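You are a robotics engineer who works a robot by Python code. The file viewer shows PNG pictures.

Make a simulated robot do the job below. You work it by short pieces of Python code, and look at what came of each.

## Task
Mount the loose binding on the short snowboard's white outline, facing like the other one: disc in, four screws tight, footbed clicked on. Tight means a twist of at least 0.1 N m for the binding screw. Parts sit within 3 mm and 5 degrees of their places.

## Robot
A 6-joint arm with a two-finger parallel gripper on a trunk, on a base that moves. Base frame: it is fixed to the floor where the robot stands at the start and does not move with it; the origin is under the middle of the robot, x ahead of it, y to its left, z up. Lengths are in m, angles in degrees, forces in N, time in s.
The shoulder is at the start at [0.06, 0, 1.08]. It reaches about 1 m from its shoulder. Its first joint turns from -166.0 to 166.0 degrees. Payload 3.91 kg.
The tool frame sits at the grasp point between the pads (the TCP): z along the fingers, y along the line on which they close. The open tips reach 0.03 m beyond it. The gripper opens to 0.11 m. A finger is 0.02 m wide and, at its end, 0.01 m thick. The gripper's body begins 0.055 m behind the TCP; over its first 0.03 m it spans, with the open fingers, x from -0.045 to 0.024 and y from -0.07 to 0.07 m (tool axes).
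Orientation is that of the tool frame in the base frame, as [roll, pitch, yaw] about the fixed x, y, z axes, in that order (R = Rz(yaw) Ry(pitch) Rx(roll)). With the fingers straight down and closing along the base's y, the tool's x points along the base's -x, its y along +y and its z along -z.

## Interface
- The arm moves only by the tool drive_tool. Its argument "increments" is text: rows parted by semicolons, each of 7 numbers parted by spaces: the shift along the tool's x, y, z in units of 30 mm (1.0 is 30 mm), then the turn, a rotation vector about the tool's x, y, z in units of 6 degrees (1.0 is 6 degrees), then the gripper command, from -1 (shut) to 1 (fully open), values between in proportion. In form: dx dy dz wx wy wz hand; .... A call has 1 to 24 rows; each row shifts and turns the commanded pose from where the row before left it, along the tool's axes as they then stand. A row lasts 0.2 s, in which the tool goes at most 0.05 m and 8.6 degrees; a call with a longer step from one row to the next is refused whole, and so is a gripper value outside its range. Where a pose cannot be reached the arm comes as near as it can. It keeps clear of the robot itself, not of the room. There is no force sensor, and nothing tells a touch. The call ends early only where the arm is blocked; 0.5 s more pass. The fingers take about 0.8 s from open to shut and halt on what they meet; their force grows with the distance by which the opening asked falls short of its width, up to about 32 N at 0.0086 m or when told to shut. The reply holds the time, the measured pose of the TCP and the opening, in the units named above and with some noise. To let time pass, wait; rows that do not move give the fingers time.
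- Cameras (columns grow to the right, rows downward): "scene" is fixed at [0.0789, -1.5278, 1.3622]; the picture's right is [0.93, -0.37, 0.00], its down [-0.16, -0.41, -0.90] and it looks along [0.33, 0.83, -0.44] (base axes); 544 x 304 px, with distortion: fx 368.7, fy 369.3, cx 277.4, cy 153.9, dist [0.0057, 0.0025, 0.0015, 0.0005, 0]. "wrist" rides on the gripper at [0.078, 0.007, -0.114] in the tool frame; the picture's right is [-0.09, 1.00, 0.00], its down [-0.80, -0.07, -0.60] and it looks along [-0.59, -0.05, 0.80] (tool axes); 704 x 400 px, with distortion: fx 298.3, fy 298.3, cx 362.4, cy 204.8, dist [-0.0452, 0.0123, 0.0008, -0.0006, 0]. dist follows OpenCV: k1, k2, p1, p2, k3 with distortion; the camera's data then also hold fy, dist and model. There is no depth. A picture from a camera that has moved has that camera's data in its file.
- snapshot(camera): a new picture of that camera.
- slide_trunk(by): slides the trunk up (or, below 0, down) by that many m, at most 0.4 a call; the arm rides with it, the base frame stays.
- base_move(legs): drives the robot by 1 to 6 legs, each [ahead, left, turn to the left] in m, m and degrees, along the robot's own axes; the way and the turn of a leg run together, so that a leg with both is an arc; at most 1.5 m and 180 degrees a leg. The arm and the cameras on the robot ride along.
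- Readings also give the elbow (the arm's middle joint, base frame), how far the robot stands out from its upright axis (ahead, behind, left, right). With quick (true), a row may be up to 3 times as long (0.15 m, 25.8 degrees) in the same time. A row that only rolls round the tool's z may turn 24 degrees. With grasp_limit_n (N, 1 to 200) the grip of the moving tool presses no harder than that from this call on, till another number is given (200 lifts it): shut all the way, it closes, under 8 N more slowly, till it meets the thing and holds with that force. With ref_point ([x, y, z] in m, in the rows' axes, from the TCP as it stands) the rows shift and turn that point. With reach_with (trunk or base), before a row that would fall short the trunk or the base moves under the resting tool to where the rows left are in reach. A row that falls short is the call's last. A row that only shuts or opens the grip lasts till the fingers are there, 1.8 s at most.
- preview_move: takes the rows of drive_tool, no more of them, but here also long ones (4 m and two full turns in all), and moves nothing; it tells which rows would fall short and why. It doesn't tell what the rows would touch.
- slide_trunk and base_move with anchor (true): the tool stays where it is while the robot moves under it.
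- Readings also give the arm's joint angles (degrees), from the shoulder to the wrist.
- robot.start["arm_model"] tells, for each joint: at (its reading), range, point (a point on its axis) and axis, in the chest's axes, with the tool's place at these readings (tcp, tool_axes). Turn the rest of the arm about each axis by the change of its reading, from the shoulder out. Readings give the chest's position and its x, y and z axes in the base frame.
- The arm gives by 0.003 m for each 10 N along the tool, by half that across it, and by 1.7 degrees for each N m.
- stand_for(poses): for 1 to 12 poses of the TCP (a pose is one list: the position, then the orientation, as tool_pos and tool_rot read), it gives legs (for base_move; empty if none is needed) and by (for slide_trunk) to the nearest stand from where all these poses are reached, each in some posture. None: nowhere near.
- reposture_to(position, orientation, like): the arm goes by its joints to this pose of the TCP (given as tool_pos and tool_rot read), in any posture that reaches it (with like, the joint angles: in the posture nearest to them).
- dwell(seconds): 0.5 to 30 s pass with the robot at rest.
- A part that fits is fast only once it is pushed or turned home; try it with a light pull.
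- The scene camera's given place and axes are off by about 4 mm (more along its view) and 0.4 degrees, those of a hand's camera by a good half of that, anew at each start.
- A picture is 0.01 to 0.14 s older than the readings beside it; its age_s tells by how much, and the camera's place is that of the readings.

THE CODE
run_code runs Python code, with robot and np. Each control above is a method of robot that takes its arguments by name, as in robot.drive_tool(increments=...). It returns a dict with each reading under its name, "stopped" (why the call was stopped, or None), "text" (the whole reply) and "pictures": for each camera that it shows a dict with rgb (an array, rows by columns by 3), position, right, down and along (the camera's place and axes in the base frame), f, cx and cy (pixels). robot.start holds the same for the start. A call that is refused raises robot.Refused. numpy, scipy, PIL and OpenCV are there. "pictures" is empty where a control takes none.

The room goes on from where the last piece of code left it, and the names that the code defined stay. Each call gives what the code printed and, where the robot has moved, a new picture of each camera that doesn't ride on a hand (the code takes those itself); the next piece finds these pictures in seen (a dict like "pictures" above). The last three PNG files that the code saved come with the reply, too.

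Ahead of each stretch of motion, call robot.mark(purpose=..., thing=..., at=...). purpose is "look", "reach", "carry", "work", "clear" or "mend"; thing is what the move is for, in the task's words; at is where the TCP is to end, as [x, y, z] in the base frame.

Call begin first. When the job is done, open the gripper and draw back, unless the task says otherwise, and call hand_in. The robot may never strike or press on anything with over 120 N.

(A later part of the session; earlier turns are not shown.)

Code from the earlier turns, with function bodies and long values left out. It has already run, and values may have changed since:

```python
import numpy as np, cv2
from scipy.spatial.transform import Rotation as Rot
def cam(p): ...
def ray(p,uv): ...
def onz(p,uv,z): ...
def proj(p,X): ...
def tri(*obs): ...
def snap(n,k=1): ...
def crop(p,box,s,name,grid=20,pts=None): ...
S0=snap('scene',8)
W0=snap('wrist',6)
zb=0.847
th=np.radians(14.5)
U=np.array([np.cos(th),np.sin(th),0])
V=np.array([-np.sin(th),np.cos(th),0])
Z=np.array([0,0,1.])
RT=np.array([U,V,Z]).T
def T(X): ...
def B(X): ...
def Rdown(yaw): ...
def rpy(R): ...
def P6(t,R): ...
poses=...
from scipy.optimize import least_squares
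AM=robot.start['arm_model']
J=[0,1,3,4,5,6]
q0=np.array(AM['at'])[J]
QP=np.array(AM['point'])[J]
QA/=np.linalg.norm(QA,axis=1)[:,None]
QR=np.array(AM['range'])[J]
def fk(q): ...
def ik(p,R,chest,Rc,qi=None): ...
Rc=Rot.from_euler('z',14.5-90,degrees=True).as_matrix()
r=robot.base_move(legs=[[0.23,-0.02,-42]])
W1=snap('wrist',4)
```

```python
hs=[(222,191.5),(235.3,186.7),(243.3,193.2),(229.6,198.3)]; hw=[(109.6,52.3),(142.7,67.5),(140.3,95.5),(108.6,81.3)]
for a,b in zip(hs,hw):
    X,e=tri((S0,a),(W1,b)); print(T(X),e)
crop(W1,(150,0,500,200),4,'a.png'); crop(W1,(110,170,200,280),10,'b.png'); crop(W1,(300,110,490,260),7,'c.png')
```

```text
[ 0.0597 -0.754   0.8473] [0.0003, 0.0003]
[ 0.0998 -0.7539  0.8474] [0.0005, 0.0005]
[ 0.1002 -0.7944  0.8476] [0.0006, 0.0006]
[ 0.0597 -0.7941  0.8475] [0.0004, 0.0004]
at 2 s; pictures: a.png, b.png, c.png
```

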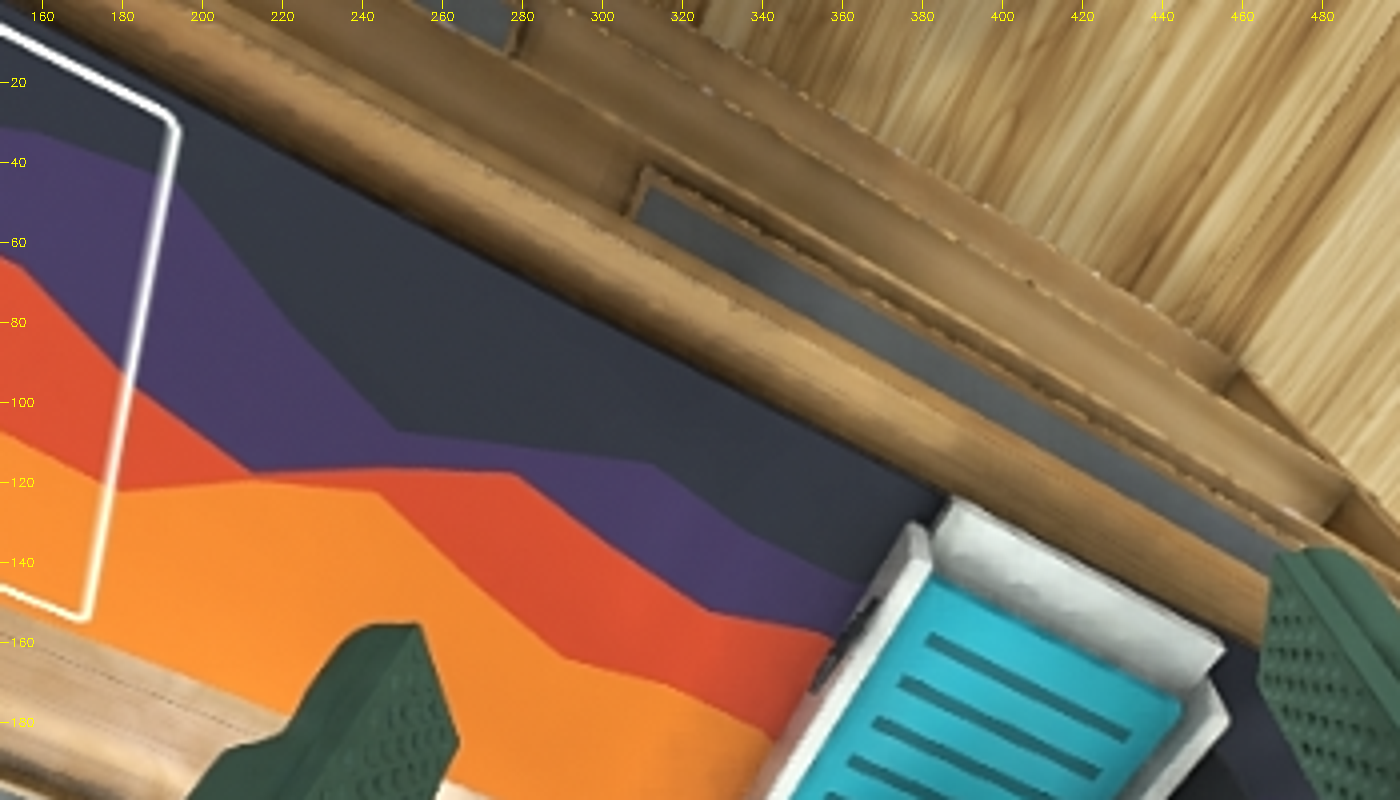

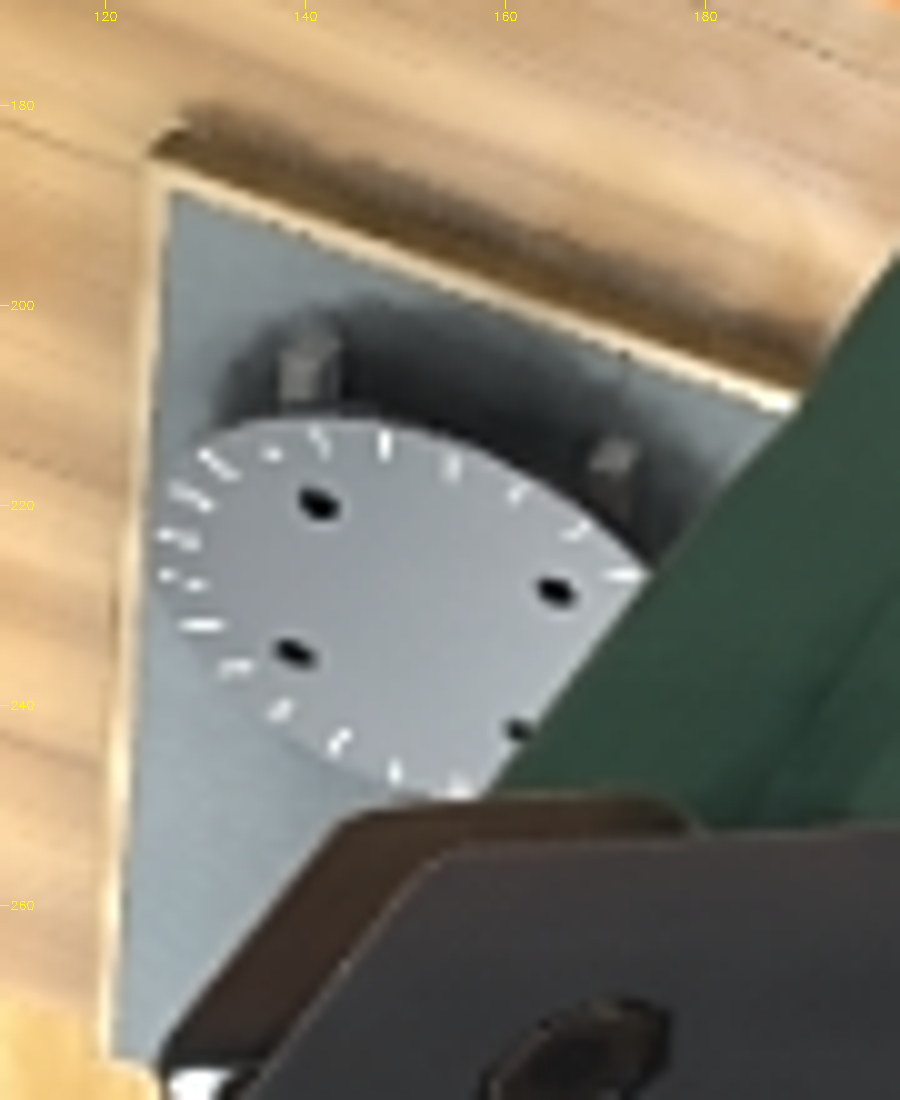

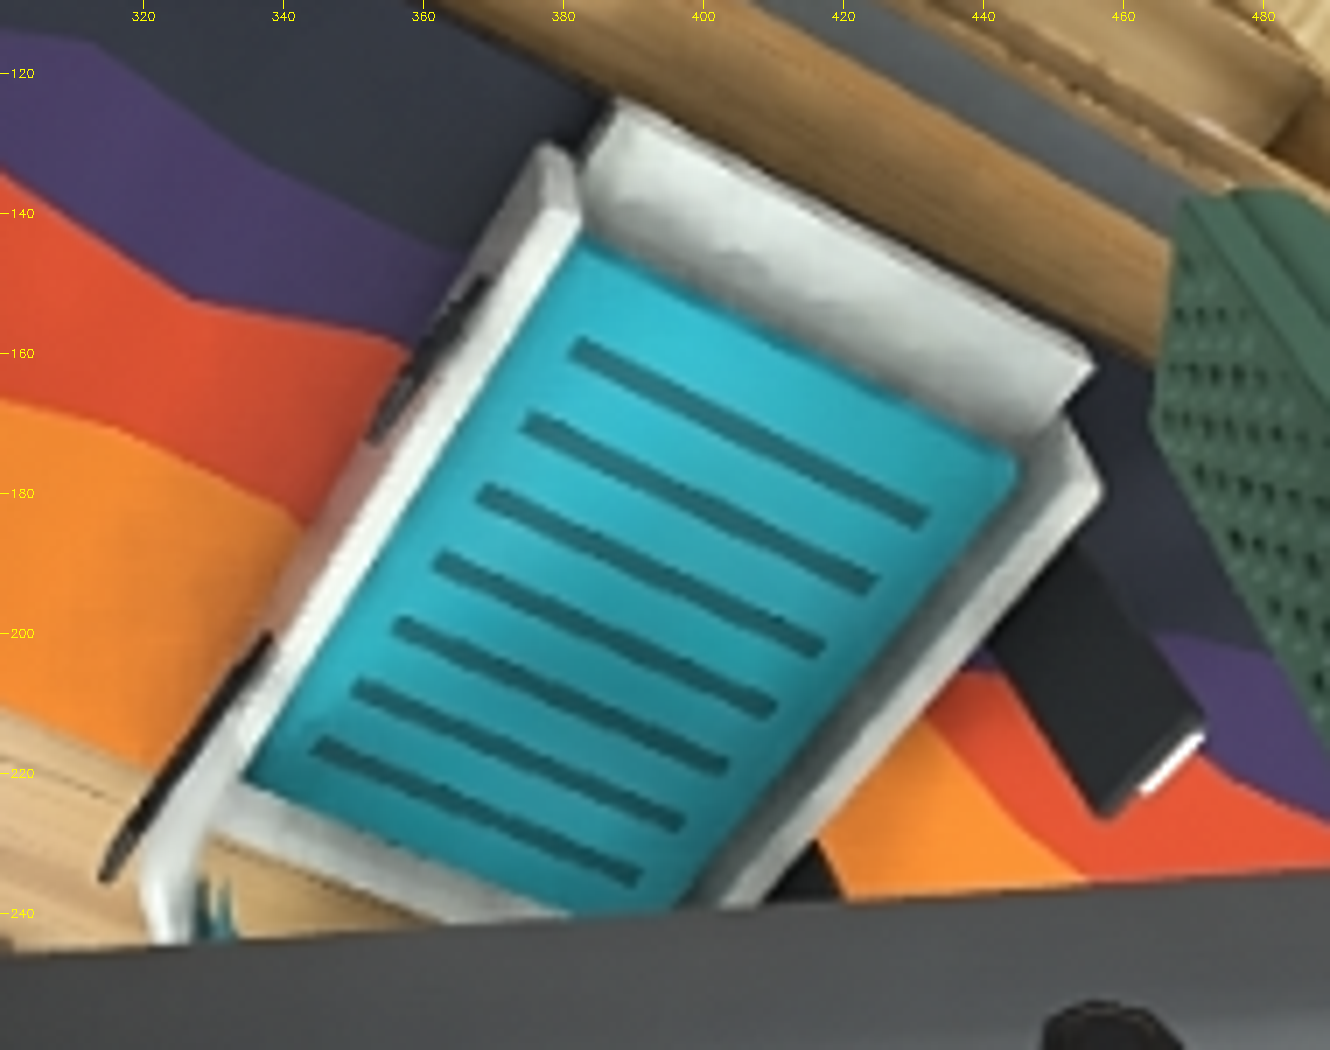

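```python
print(T(onz(W1,[(200,0),(305,53),(466,143)],0.838)),T(onz(W1,[(200,0),(305,53),(466,143)],0.808)))
def leg(cur,goal):
    h=np.radians(cur[2]); d=np.array(goal[:2])-np.array(cur[:2]); d=np.array([[np.cos(h),np.sin(h)],[-np.sin(h),np.cos(h)]])@d
    t=np.radians(goal[2]-cur[2])
    M=np.eye(2) if abs(t)<1e-6 else np.array([[np.sin(t),np.cos(t)-1],[1-np.cos(t),np.sin(t)]])/t
    a=np.linalg.solve(M,d); return [float(a[0]),float(a[1]),float(np.degrees(t))]
g=B([0.2,-0.33,0]); L=leg(r['robot x, y, heading'],[g[0],g[1],-75.5]); print(L)
r=robot.base_move(legs=[L]); print(r['text'])
W2=snap('wrist',4); crop(W2,(0,0,704,400),2,'a.png',50)
```

```text
[[ 0.1498 -0.6455  0.838 ]
 [ 0.2833 -0.6419  0.838 ]
 [ 0.5497 -0.6429  0.838 ]] [[ 0.138  -0.6524  0.808 ]
 [ 0.281  -0.6485  0.808 ]
 [ 0.5662 -0.6496  0.808 ]]
[0.19396539946059593, -0.020470392693276503, -33.3]
clock: 4.6
tool_pos: [0.2834, -0.775, 1.1464]
tool_rot: [-180.0, -0.1, 102.9]
opening: 0.11
joint angles: [4.9, 21.5, 0.0, 84.4, 0.0, 74.2, -4.9]
elbow: [0.3013, -0.4306, 1.4984]
trunk travel left (down, up): [-0.495, 0.045]
robot x, y, heading: [0.2733, -0.2671, -77.1]
stands out: [0.543, 0.28, 0.28, 0.28]
chest position: [0.2726, -0.2676, 1.0792]
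chest axes: [[0.2253, -0.9743, -0.0009], [0.9743, 0.2253, 0.0002], [0.0, -0.0009, 1.0]]
at 5 s; pictures: scene, a.png
```

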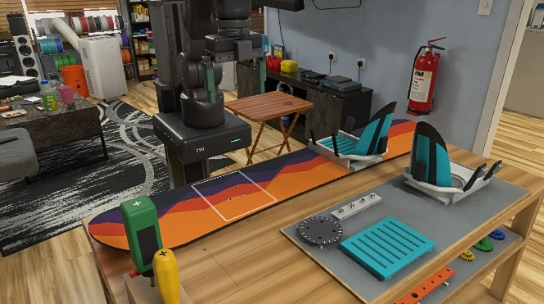

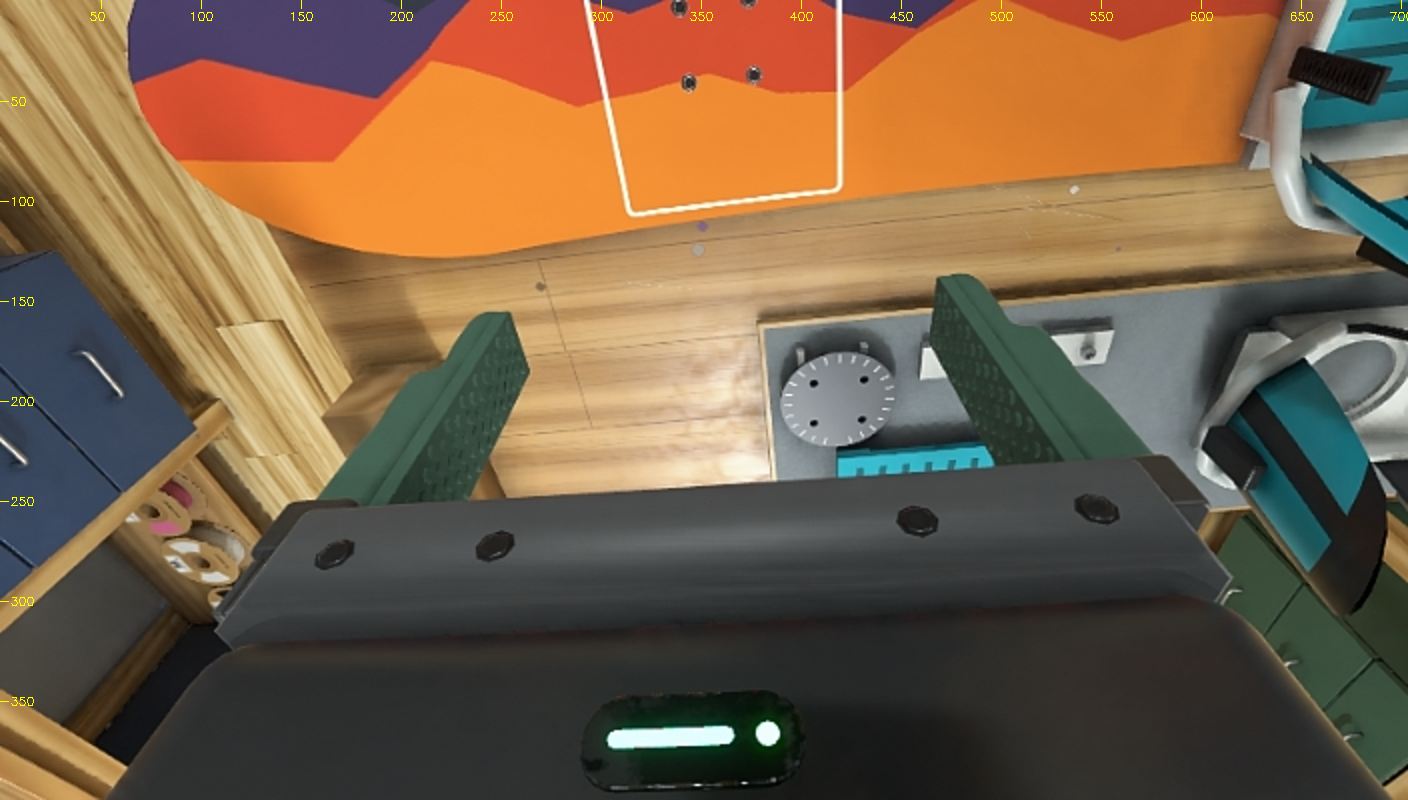

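```python
crop(W2,(580,140,704,320),7,'a.png',10); crop(S0,(395,110,515,215),11,'b.png',10); crop(W2,(370,150,570,250),7,'c.png',10)
```

```text
at 5 s; pictures: a.png, b.png, c.png
```

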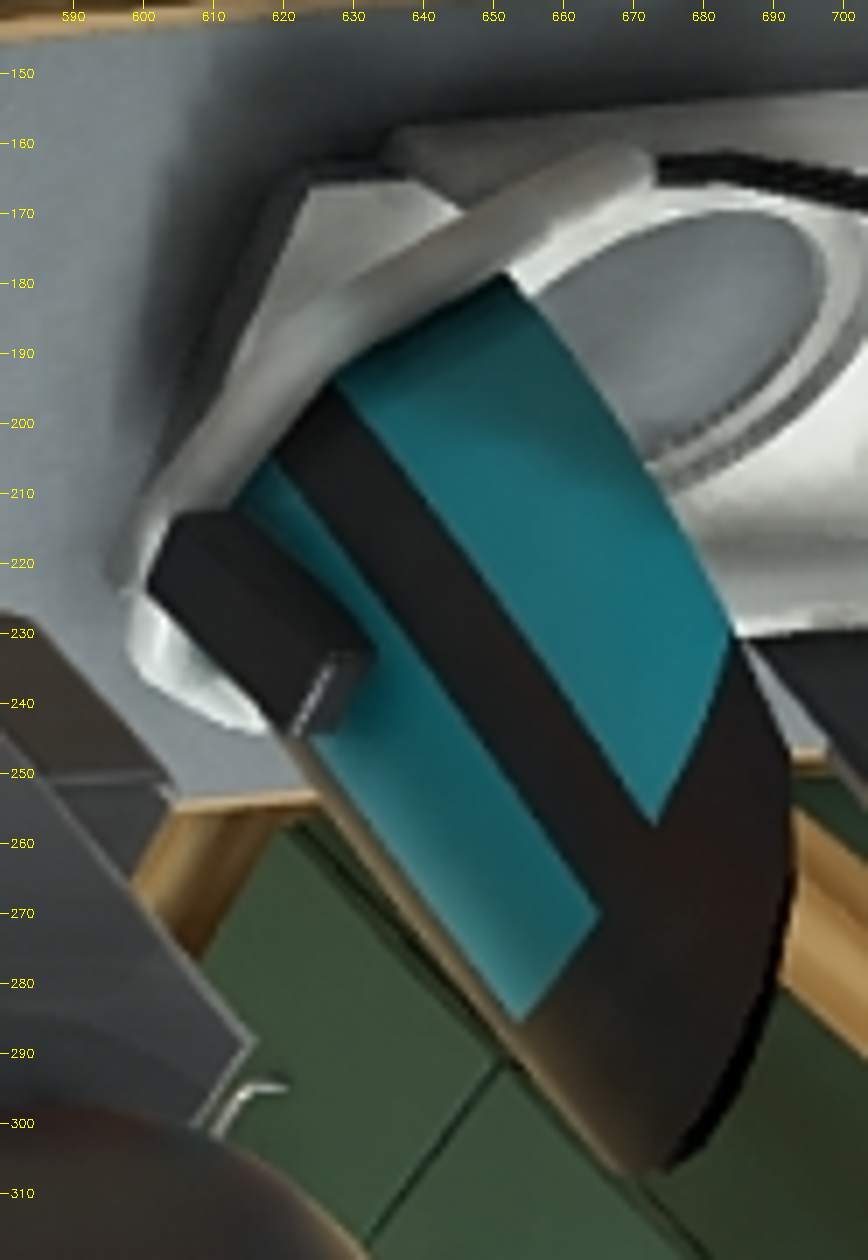

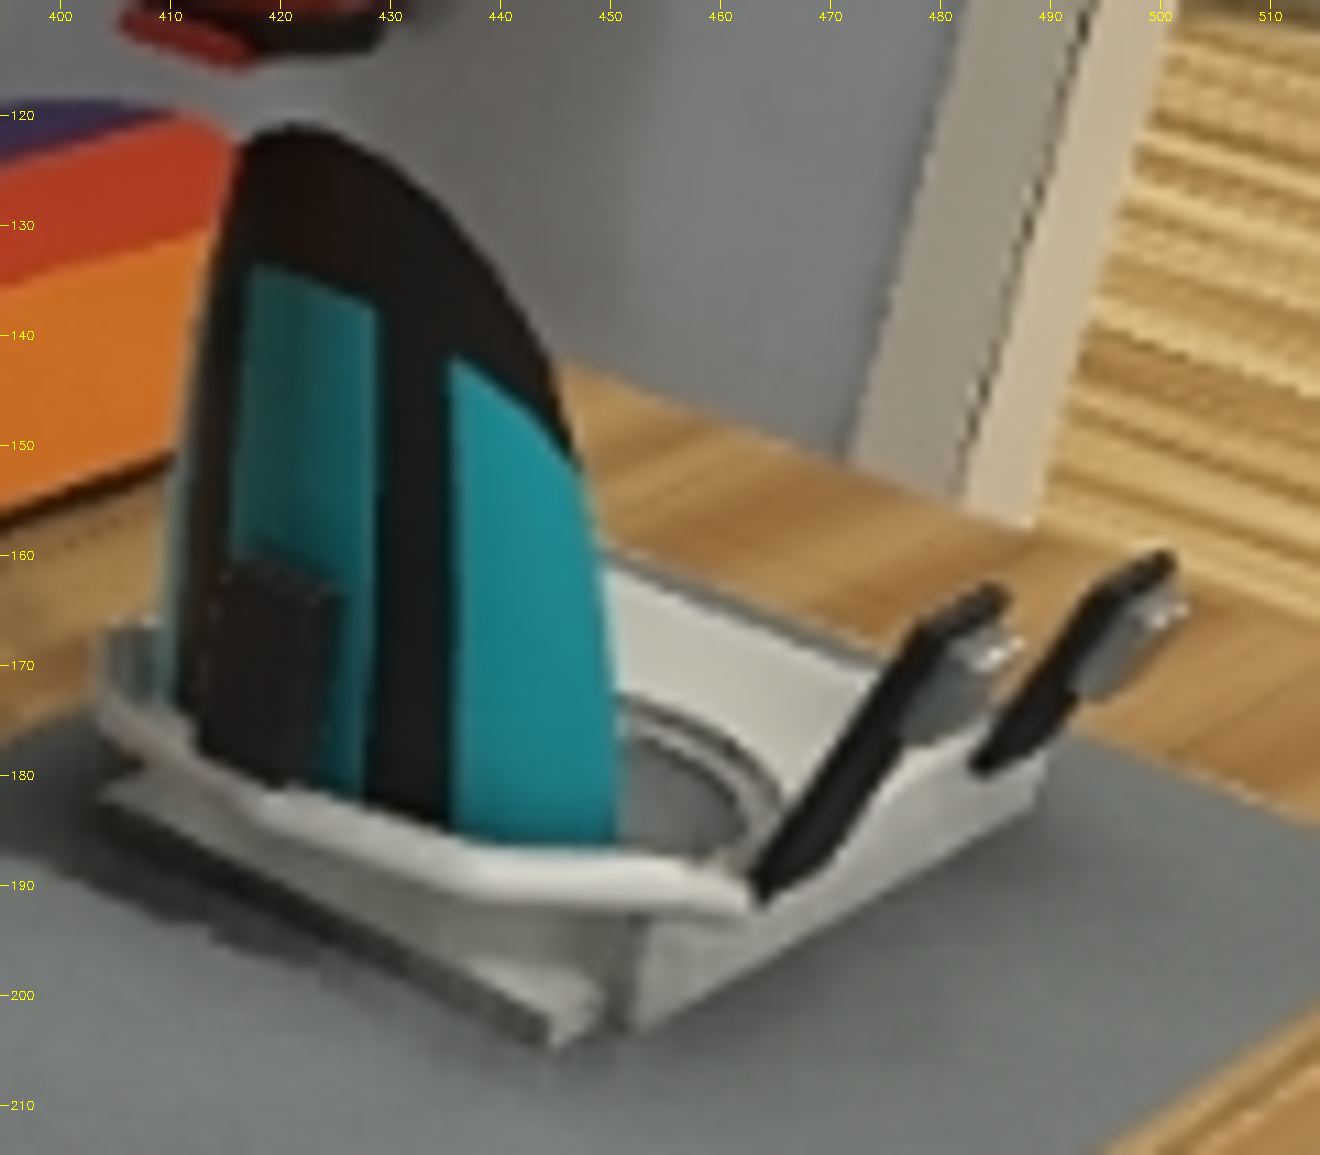

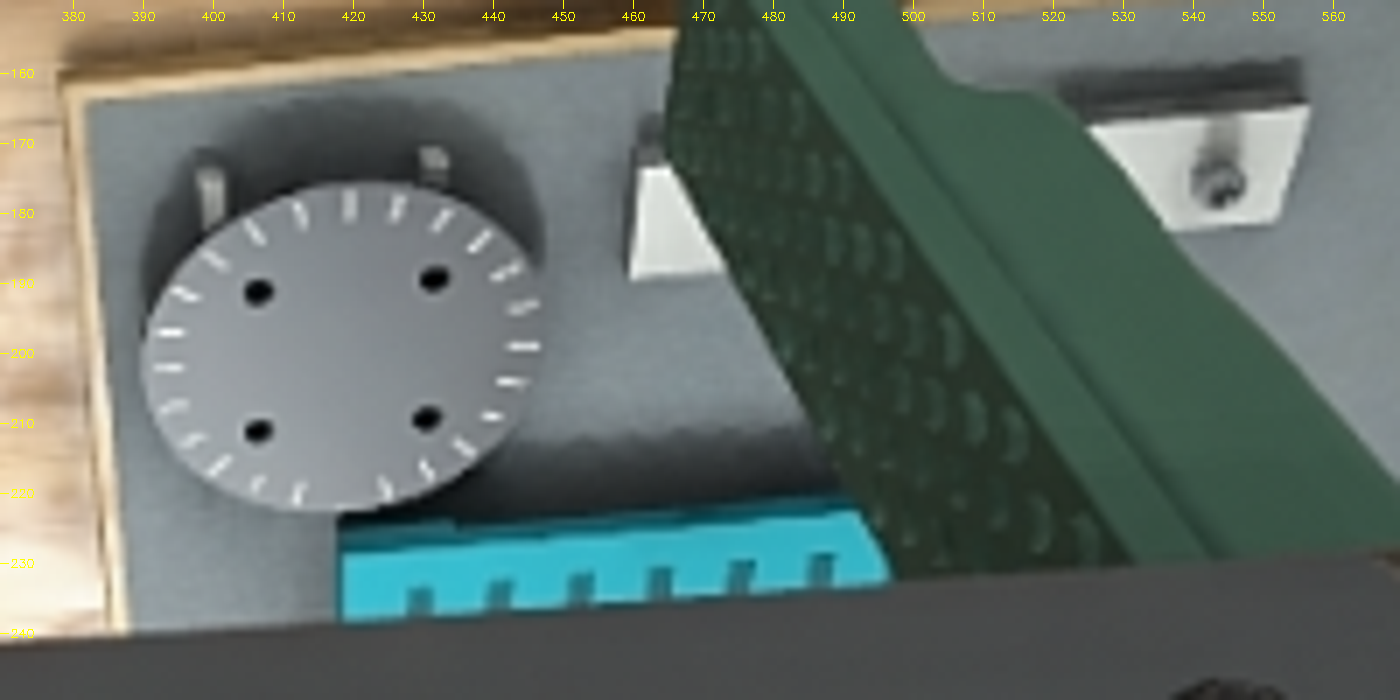

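```python
def tt(name,*obs):
    X,e=tri(*obs); print(name,T(X),e); return T(X)
tt('disc h1',(S0,(307.3,227.3)),(W2,(406.3,191.3)),(W1,(141.3,220)))
tt('disc h2',(S0,(321.3,221)),(W2,(431.5,189.3)),(W1,(165,228.7)))
tt('disc h3',(S0,(333.7,230.5)),(W2,(430.4,209.3)))
tt('disc h4',(S0,(319.3,237.3)),(W2,(406.3,211)),(W1,(139,234.8)))
tt('tray corner',(S0,(279,230)),(W2,(378.5,161.5)),(W1,(124.3,185.3)))
tt('footbed corner',(S0,(339.5,243)),(W2,(418,228.5)))
tt('screw4',(S0,(372.3,194.5)),(W2,(543.7,177)))
tt('block corner',(S0,(373,191.5)),(W2,(556.5,164.3)))
tt('block corner',(S0,(330,212.5)),(W2,(460.7,173.3)))
tt('plate heel corner',(S0,(403.7,181.5)),(W2,(623.5,166.3)))
tt('hb top',(S0,(420,121)),(W2,(679,303)))
tt('hb stripe',(S0,(417,133.5)),(W2,(654,285.5)))
tt('hb block',(S0,(415,161)),(W2,(626.5,233)))
tt('hb block',(S0,(423.5,164)),(W2,(621,244.5)))
print('loose',T(onz(S0,[(403.5,183),(445,204.5),(452.5,203.3),(488.5,182.5)],0.846)))
print('outline',T(onz(S0,[(191,185.3),(237.5,170.5),(276.3,200),(226,220.5)],zb)))
print('mounted',T(onz(W1,[(387.7,124),(455.5,162),(377,130.5),(451.5,168.5)],zb+.004)))
tt('m wall far toe top',(S0,(338.5,129.7)),(W0,(122.5,224)),(W1,(455,179)))
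tt('m wall near toe top',(S0,(309.5,139)),(W1,(379.5,140)))
tt('m foot corner',(W0,(122,216)),(W1,(444.5,176.5)))
tt('m groove',(W0,(59.8,172.7)),(W1,(381.5,159)))
tt('m groove',(W0,(105,214.8)),(W1,(431.5,184)))
tt('m groove',(W0,(7.3,194)),(W1,(344.3,216)))
tt('m groove',(W0,(56,232.3)),(W1,(390.5,235.3)))
```

```text
disc h1 [ 0.1284 -1.0151  0.8641] [0.0008, 0.0008, 0.001]
disc h2 [ 0.1684 -1.0161  0.864 ] [0.001, 0.001, 0.0013]
disc h3 [ 0.1678 -1.0558  0.8628] [0.0005, 0.0005]
disc h4 [ 0.1272 -1.0552  0.8639] [0.0008, 0.001, 0.0012]
tray corner [ 0.088  -0.9673  0.8457] [0.0014, 0.0016, 0.0018]
footbed corner [ 0.1468 -1.0942  0.8651] [0.0003, 0.0003]
screw4 [ 0.3437 -1.0106  0.8644] [0.0008, 0.0008]
block corner [ 0.3645 -0.995   0.8567] [0.0002, 0.0002]
block corner [ 0.2152 -0.9954  0.8551] [0.0008, 0.0008]
plate heel corner [ 0.4722 -1.0091  0.8566] [0.0011, 0.0011]
hb top [ 0.4108 -1.0623  1.0628] [0.0031, 0.0031]
hb stripe [ 0.4046 -1.0647  1.0353] [0.0037, 0.0037]
hb block [ 0.4279 -1.0577  0.9532] [0.0018, 0.0018]
hb block [ 0.4288 -1.0799  0.954 ] [0.0015, 0.0015]
loose [[ 0.4793 -1.0041  0.846 ]
 [ 0.476  -1.1284  0.846 ]
 [ 0.4958 -1.1363  0.846 ]
 [ 0.6684 -1.1379  0.846 ]]
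outline [[ 0.0075 -0.6766  0.847 ]
 [ 0.15   -0.6797  0.847 ]
 [ 0.1507 -0.869   0.847 ]
 [ 0.0073 -0.8691  0.847 ]]
mounted [[ 0.424  -0.6704  0.851 ]
 [ 0.5488 -0.673   0.851 ]
 [ 0.4153 -0.6861  0.851 ]
 [ 0.5505 -0.6852  0.851 ]]
m wall far toe top [ 0.5474 -0.6869  0.8818] [0.004, 0.0031, 0.0012]
m wall near toe top [ 0.4171 -0.6862  0.8788] [0.0016, 0.0016]
m foot corner [ 0.5414 -0.6966  0.8668] [0.0007, 0.0007]
m groove [ 0.4383 -0.7138  0.8736] [0.001, 0.001]
m groove [ 0.527  -0.714   0.8743] [0.0001, 0.0001]
m groove [ 0.4378 -0.8356  0.8723] [0.0013, 0.0013]
m groove [ 0.5274 -0.8356  0.873 ] [0.0004, 0.0004]
at 5 s; pictures: none, as the robot has not moved
```

```python
tt('m ankle strap top',(S0,(332,133)),(W1,(314.5,235)))
tt('m ankle strap base',(S0,(337.5,156.5)),(W1,(338,200.5)))
tt('m toe strap top',(S0,(310.3,129)),(W1,(353,173)))
tt('m toe strap base',(S0,(315,144.5)),(W1,(369,149.5)))
tt('m far toe strap top',(S0,(347,116)),(W1,(471,213.5)))
tt('m far toe strap top',(S0,(353,117)),(W1,(457,226)))
x=robot.snapshot(camera='wrist'); print(x.keys())
pp=np.array([robot.snapshot(camera='wrist')['pictures']['wrist']['position'] for i in range(6)]); print(pp)
print(r['tool_pos'],r['tool_rot'])
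```

```text
m ankle strap top [ 0.3854 -0.8192  0.9555] [0.0044, 0.0044]
m ankle strap base [ 0.4149 -0.8143  0.868 ] [0.0002, 0.0002]
m toe strap top [ 0.3928 -0.7196  0.9322] [0.0048, 0.0048]
m toe strap base [ 0.4161 -0.7115  0.8681] [0.0008, 0.0008]
m far toe strap top [ 0.5698 -0.7005  0.9306] [0.0048, 0.0048]
m far toe strap top [ 0.5667 -0.7276  0.9344] [0.0025, 0.0025]
dict_keys(['stopped', 'text', 'taken', 'pictures'])
[[ 0.2721 -0.698   1.2605]
 [ 0.2721 -0.698   1.2605]
 [ 0.2721 -0.698   1.2605]
 [ 0.2721 -0.698   1.2605]
 [ 0.2721 -0.698   1.2605]
 [ 0.2721 -0.698   1.2605]]
[0.2834, -0.775, 1.1464] [-180.0, -0.1, 102.9]
at 5 s; pictures: none, as the robot has not moved
```

```python
from scipy.spatial.transform import Slerp
def Rof(rot): return Rot.from_euler('xyz',rot,degrees=True).as_matrix()
CMD={'p':np.array(r['tool_pos']),'R':Rof(r['tool_rot']),'g':1.0}
LAST={'r':r}
def gval(o): return float(np.clip(o/0.055-1,-1,1))
def Rt(yaw,lean=0,roll=0):  # lean>0: the hand leans over to the camera's side
    return Rdown(yaw)@Rot.from_euler('y',-lean,degrees=True).as_matrix()@Rot.from_euler('x',roll,degrees=True).as_matrix()
def plan(wps,v=0.042,w=7.5,blend=0.03,acc=0.016,vend=None):
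    # wps: (table pos, R, opening or None); gives dense, corner-rounded poses
    P=[CMD['p']]+[B(a[0]) for a in wps]; Rs=[CMD['R']]+[a[1] for a in wps]; G=[CMD['g']]
    for a in wps: G.append(G[-1] if len(a)<3 or a[2] is None else gval(a[2]))
    rr=Rot.from_matrix(Rs); s=[0]
    for i in range(len(P)-1):
        s.append(s[-1]+max(np.linalg.norm(P[i+1]-P[i]),np.degrees((rr[i].inv()*rr[i+1]).magnitude())*v/w,1e-5))
    s=np.array(s); P=np.array(P); sl=Slerp(s,rr); L=s[-1]
    n=max(1,int(np.ceil(L/v)))
    while True:
        k=np.arange(n); st=np.minimum(np.minimum((k+.7)*acc,(n-k-.3)*(acc if vend is None else vend)),v)
        if st.sum()>=L: break
        n+=1
    ss=np.cumsum(st)*L/st.sum(); out=[]
    for x in ss:
        x=min(x,L); h=min(blend,x,L-x); xs=np.clip(x+np.linspace(-h,h,9),0,L)
        p=np.array([np.interp(xs,s,P[:,j]).mean() for j in range(3)])
        out.append((p,sl(xs).mean().as_matrix(),float(np.interp(x,s,G))))
    return out
def rows(poses,p=None,R=None):
    p=CMD['p'] if p is None else p; R=CMD['R'] if R is None else R; out=[]
    for q,S,g in poses:
        d=R.T@(q-p)/0.03; w=np.degrees(Rot.from_matrix(R.T@S).as_rotvec())/6
        out.append(' '.join('%.5f'%x for x in list(d)+list(w)+[g])); p,R=q,S
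    return out
def report(r):
    p=np.array(r['tool_pos']); R=Rof(r['tool_rot'])
    print('t',r['clock'],'stopped',r['stopped'],'tcp',T(p),'err mm',(T(p-CMD['p'])*1000).round(1),'rot err',T(np.degrees(Rot.from_matrix(R@CMD['R'].T).as_rotvec())).round(2),'open',r['opening'],'q',r['joint angles'])
def run(poses,**kw):
    for i in range(0,len(poses),24):
        ch=poses[i:i+24]; r=robot.drive_tool(increments='; '.join(rows(ch)),**kw)
        CMD['p'],CMD['R'],CMD['g']=ch[-1]; LAST['r']=r
        if r['stopped']: print(r['text']); break
    report(r); return r
def prev(poses):
    print(robot.preview_move(increments='; '.join(rows(poses[:24])))['text'])
def mark(purpose,thing,t): robot.mark(purpose=purpose,thing=thing,at=[round(float(x),4) for x in B(t)])
print(T(Rt(-180,12)[:,2]))
mark('reach','loose binding',[0.30,-0.97,1.13])
ps=plan([([0.30,-0.97,1.13],Rt(-112))]); print(len(ps)); r=run(ps); print(r['text']); print(list(r['pictures']))
W3=snap('wrist',4); crop(W3,(0,0,704,400),2,'a.png',50)
```

```text
[-0.2079 -0.     -0.9781]
9
t 7.3 stopped None tcp [ 0.3021 -0.9683  1.1305] err mm [2.1 1.7 0.5] rot err [0.07 0.19 0.2 ] open 0.11 q [-18.3, 40.2, 0.0, 58.6, -0.1, 81.2, 38.7]
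clock: 7.3
tool_pos: [0.5349, -0.8618, 1.1305]
tool_rot: [-179.8, 0.0, 82.7]
opening: 0.11
joint angles: [-18.3, 40.2, 0.0, 58.6, -0.1, 81.2, 38.7]
elbow: [0.4094, -0.5295, 1.4411]
joints allow a turn about the tool's z of: [130.0, -210.0]
trunk travel left (down, up): [-0.495, 0.045]
robot x, y, heading: [0.2734, -0.2671, -77.1]
stands out: [0.688, 0.28, 0.28, 0.28]
chest position: [0.2724, -0.2684, 1.0798]
chest axes: [[0.2255, -0.9742, -0.0014], [0.9742, 0.2255, -0.0005], [0.0008, -0.0012, 1.0]]
[]
at 7 s; pictures: scene, a.png
```

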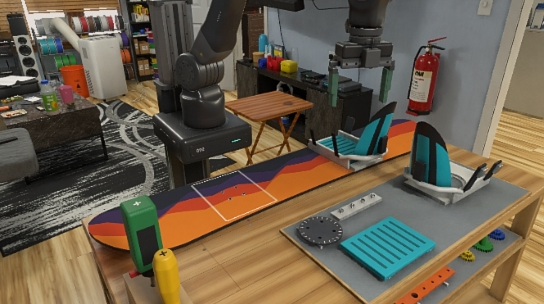

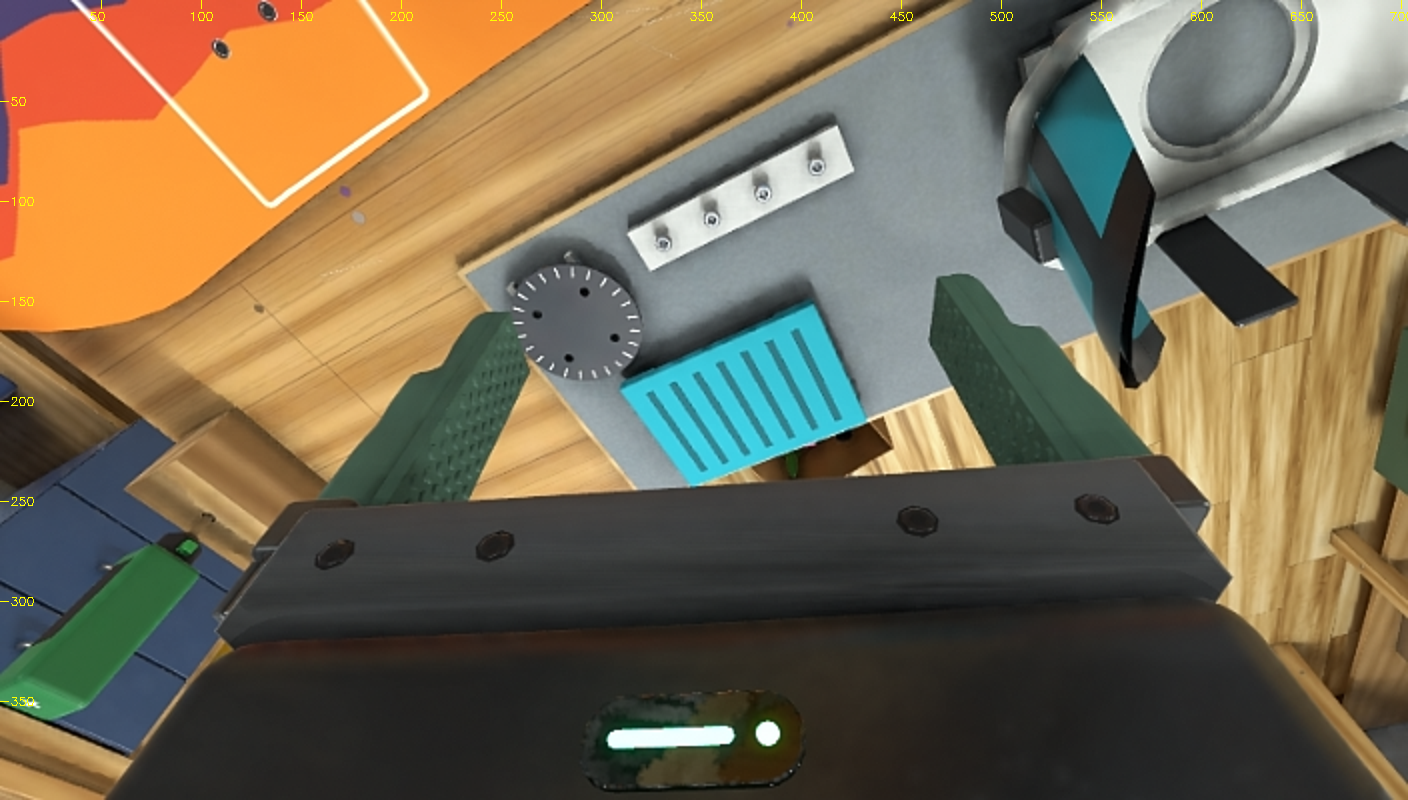

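```python
crop(W3,(245,50,445,255),6,'a.png',10); crop(W3,(0,195,140,370),7,'b.png',10); crop(W3,(490,0,704,200),6,'c.png',10)
```

```text
at 7 s; pictures: a.png, b.png, c.png
```

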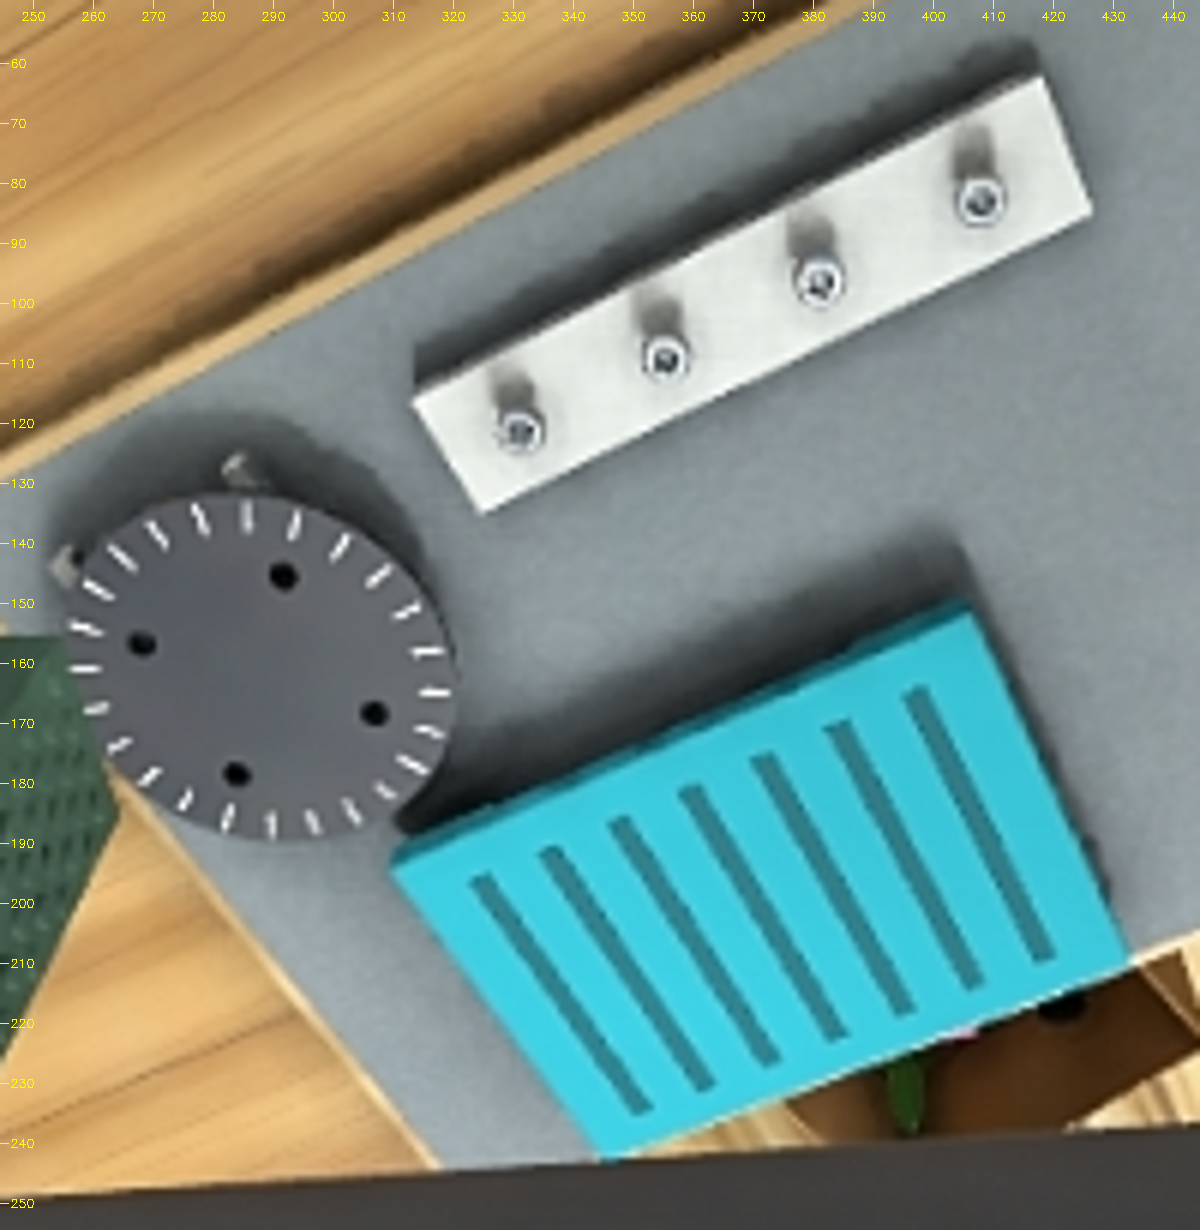

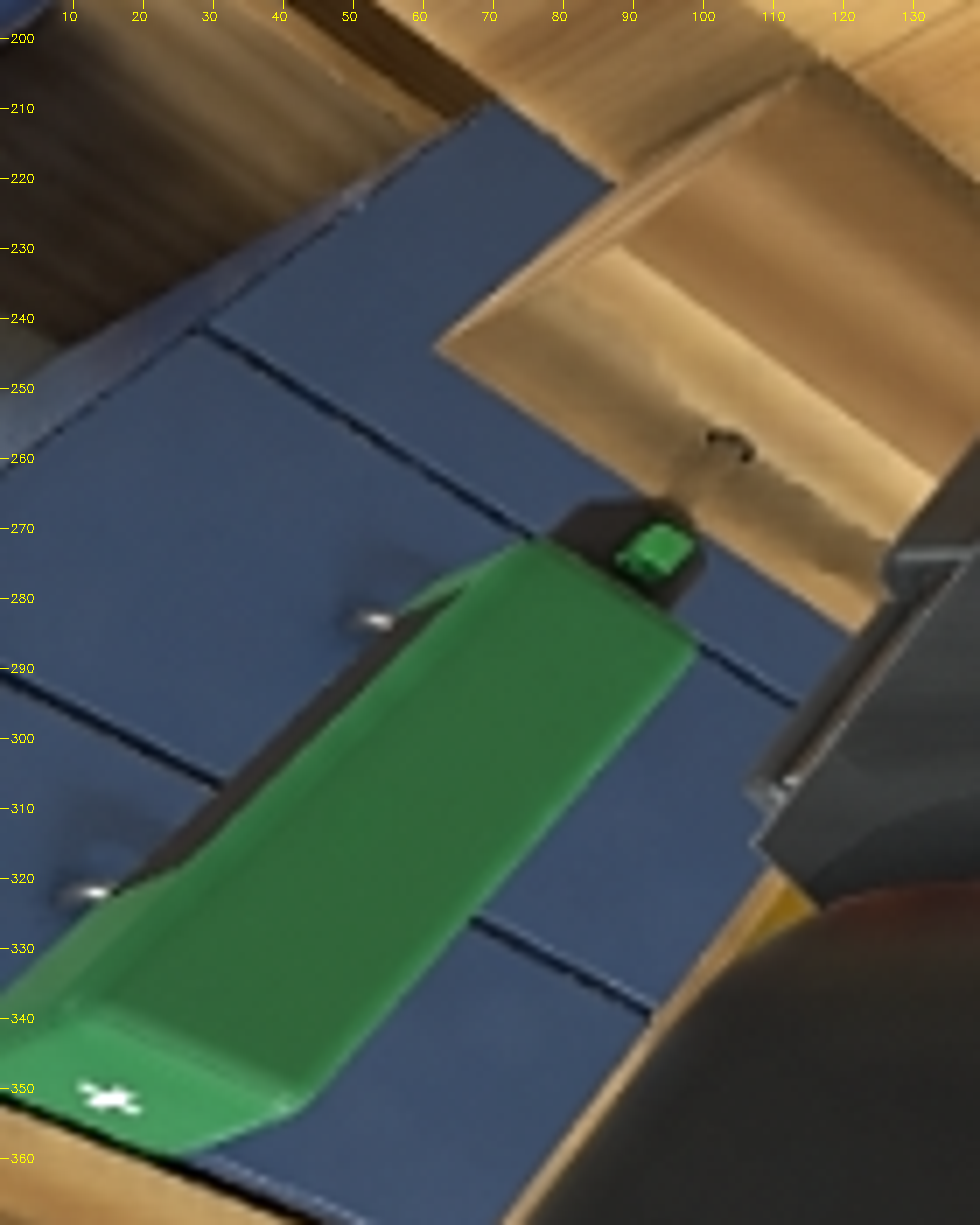

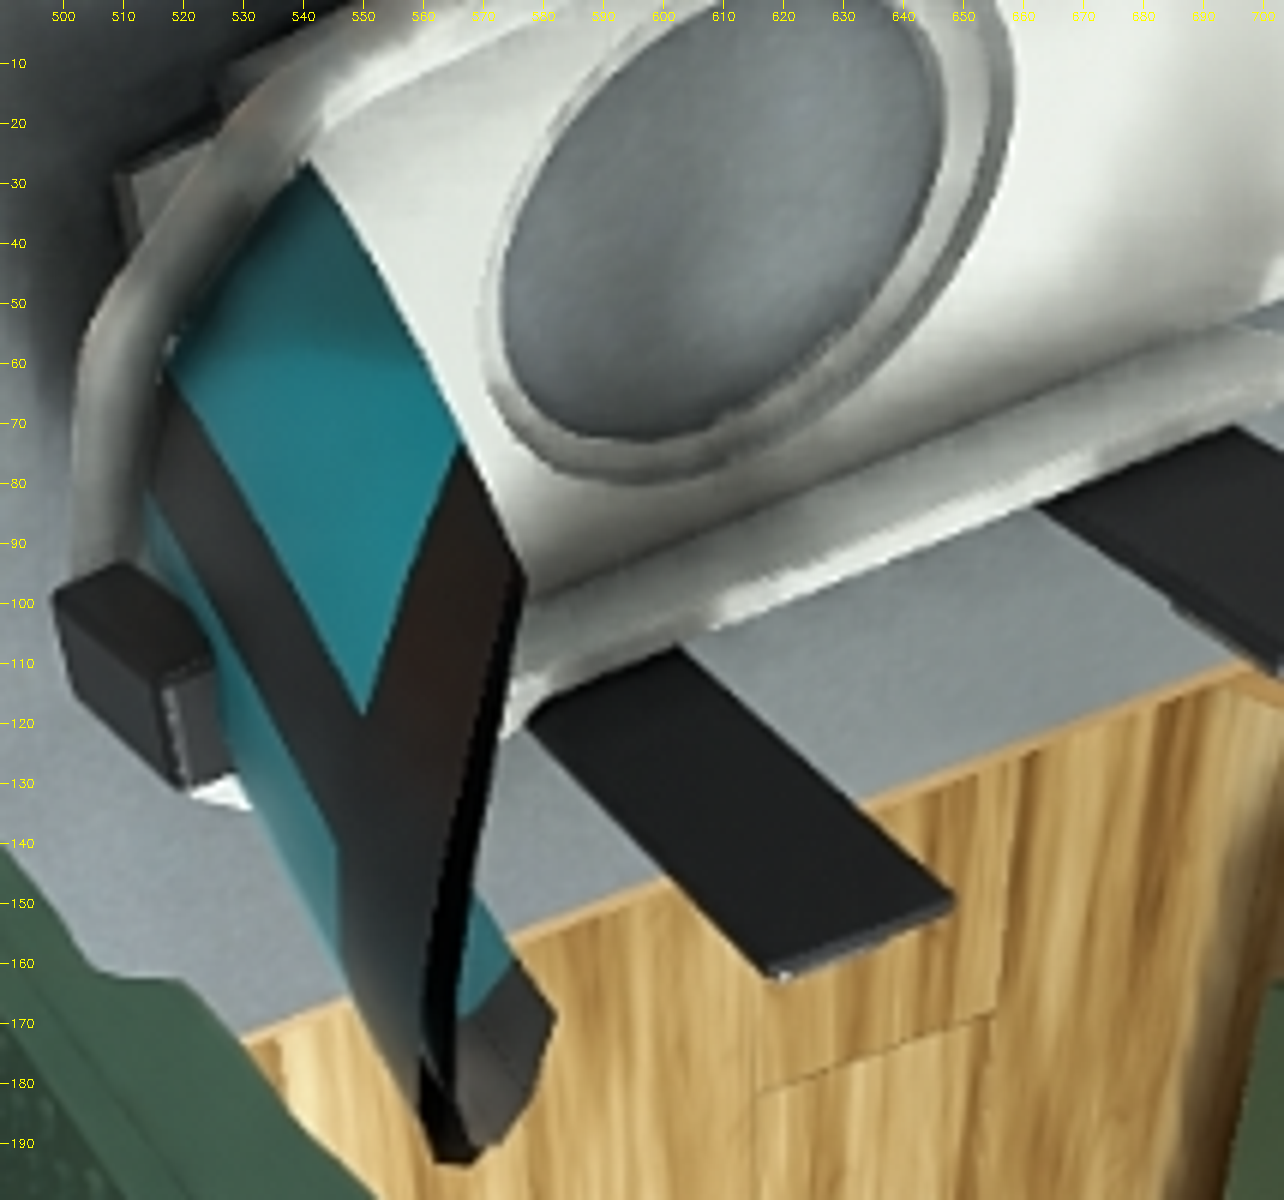

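```python
F=[tt('foot',(S0,a),(W3,b)) for a,b in zip([(339.5,243),(390,215.5),(436,243.5),(384.5,277)],[(309.7,194.3),(406.7,151.7),(433,209.7),(345,243.3)])]
print([round(float(np.linalg.norm(F[i]-F[i-1])),4) for i in range(4)])
for a,b in zip([(340.7,209.5),(351.7,204.5),(362,199.2),(372.3,194.5)],[(331.2,121.4),(355.5,109.3),(381.2,96.6),(408,83.3)]): tt('screw',(S0,a),(W3,b))
tt('drv top',(S0,(136.5,203)),(W3,(15.3,351.3)))
tt('drv shaft',(S0,(152.3,285.5)),(W3,(104,258.5)))
tt('stand corner',(S0,(122.5,274.5)),(W3,(61.5,244)))
tt('groove',(S0,(350.5,242.3)),(W3,(324,195.7)),(W2,(429.7,233.8)))
tt('groove',(S0,(389,221.3)),(W3,(397,164.3)),(W2,(487.2,229)))
tt('groove',(S0,(386,267.5)),(W3,(352,235)))
tt('groove',(S0,(424.7,242.6)),(W3,(418.8,209.7)))
```

```text
foot [ 0.1464 -1.0947  0.8654] [0.0004, 0.0004]
foot [ 0.307  -1.0944  0.8652] [0.0011, 0.0011]
foot [ 0.3064 -1.2101  0.8638] [0.0008, 0.0008]
foot [ 0.1453 -1.2097  0.8663] [0.0004, 0.0004]
[0.115, 0.1606, 0.1156, 0.1612]
screw [ 0.2347 -1.0098  0.8632] [0.0004, 0.0004]
screw [ 0.2709 -1.0101  0.8628] [0.0004, 0.0004]
screw [ 0.3073 -1.0099  0.8636] [0.0007, 0.0007]
screw [ 0.3439 -1.0102  0.8635] [0.0004, 0.0004]
drv top [-0.2092 -1.0245  1.067 ] [0.0014, 0.0014]
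drv shaft [-0.2105 -1.0256  0.9095] [0.0009, 0.0009]
stand corner [-0.2424 -0.972   0.9097] [0.0015, 0.0015]
groove [ 0.1661 -1.1068  0.8667] [0.0011, 0.0004, 0.0015]
groove [ 0.2802 -1.1102  0.8644] [0.0048, 0.0075, 0.0103]
groove [ 0.1658 -1.1968  0.8675] [0.0007, 0.0007]
groove [ 0.2863 -1.197   0.8672] [0.0009, 0.0009]
at 7 s; pictures: none, as the robot has not moved
```

```python
mark('reach','loose binding',[0.59,-1.002,1.02])
ps=plan([([0.53,-0.985,1.125],Rt(-165,8),0.085),([0.59,-1.002,1.02],Rt(-180,12),0.07)]); print(len(ps)); r=run(ps)
W4=snap('wrist',4); crop(W4,(0,0,704,400),2,'a.png',50)
```

```text
13
t 10.4 stopped None tcp [ 0.5921 -0.9991  1.0196] err mm [ 2.1  2.9 -0.4] rot err [-0.   0.2  0.2] open 0.0709 q [-42.1, 70.8, 0.0, 20.3, -9.2, 96.5, 130.1]
at 10 s; pictures: scene, a.png
```

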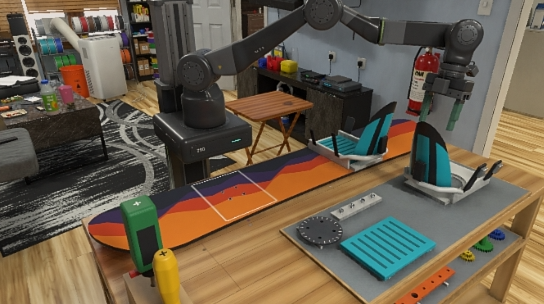

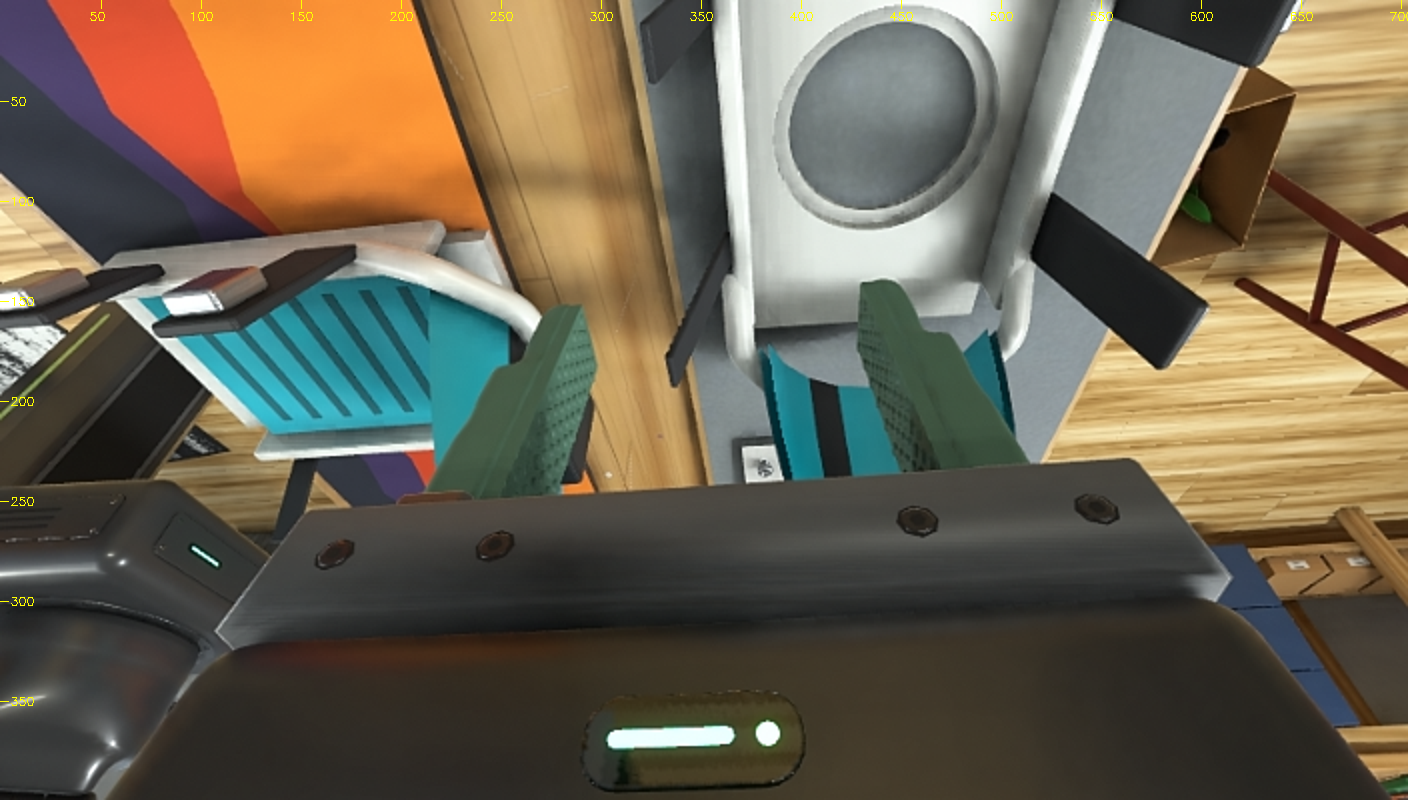

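```python
recs=[(W0,[0.4972,-0.1037,1.146],[-180,0,180]),(W1,[0.4959,-0.5099,1.1464],[179.8,-0.1,137.7]),(W2,[0.2834,-0.775,1.1464],[-180,-0.1,102.9]),(W3,[0.5349,-0.8618,1.1305],[-179.8,0,82.7]),(W4,r['tool_pos'],r['tool_rot'])]
for W,p,ro in recs:
    c,R,K,d=cam(W); Rr=Rof(ro); print(Rr.T@(c-np.array(p)),Rot.from_matrix(Rr.T@R.T).as_euler('xyz',degrees=True))
print('vs commanded')
for W,p,Rr in [(W3,B([0.30,-0.97,1.13]),Rt(-112)),(W4,CMD['p'],CMD['R'])]:
    c,R,K,d=cam(W); print(Rr.T@(c-np.array(p)),Rot.from_matrix(Rr.T@R.T).as_euler('xyz',degrees=True))
crop(W4,(310,0,560,200),6,'a.png',10); crop(W4,(200,120,520,260),5,'b.png',10)
```

```text
[ 0.0764  0.0082 -0.1146] [-36.5548  -0.0953  95.0191]
[ 0.0786  0.0083 -0.1158] [-36.4454  -0.0322  95.0818]
[ 0.0778  0.0062 -0.114 ] [-36.3748   0.0497  94.8822]
[ 0.077   0.0087 -0.1146] [-36.4732  -0.0568  95.1619]
[ 0.0787  0.0067 -0.1147] [-36.297   -0.0224  95.185 ]
vs commanded
[ 0.0794  0.0101 -0.1151] [-36.4912  -0.256   94.962 ]
[ 0.0813  0.0034 -0.1145] [-36.4925   0.037   94.9894]
at 10 s; pictures: a.png, b.png
```

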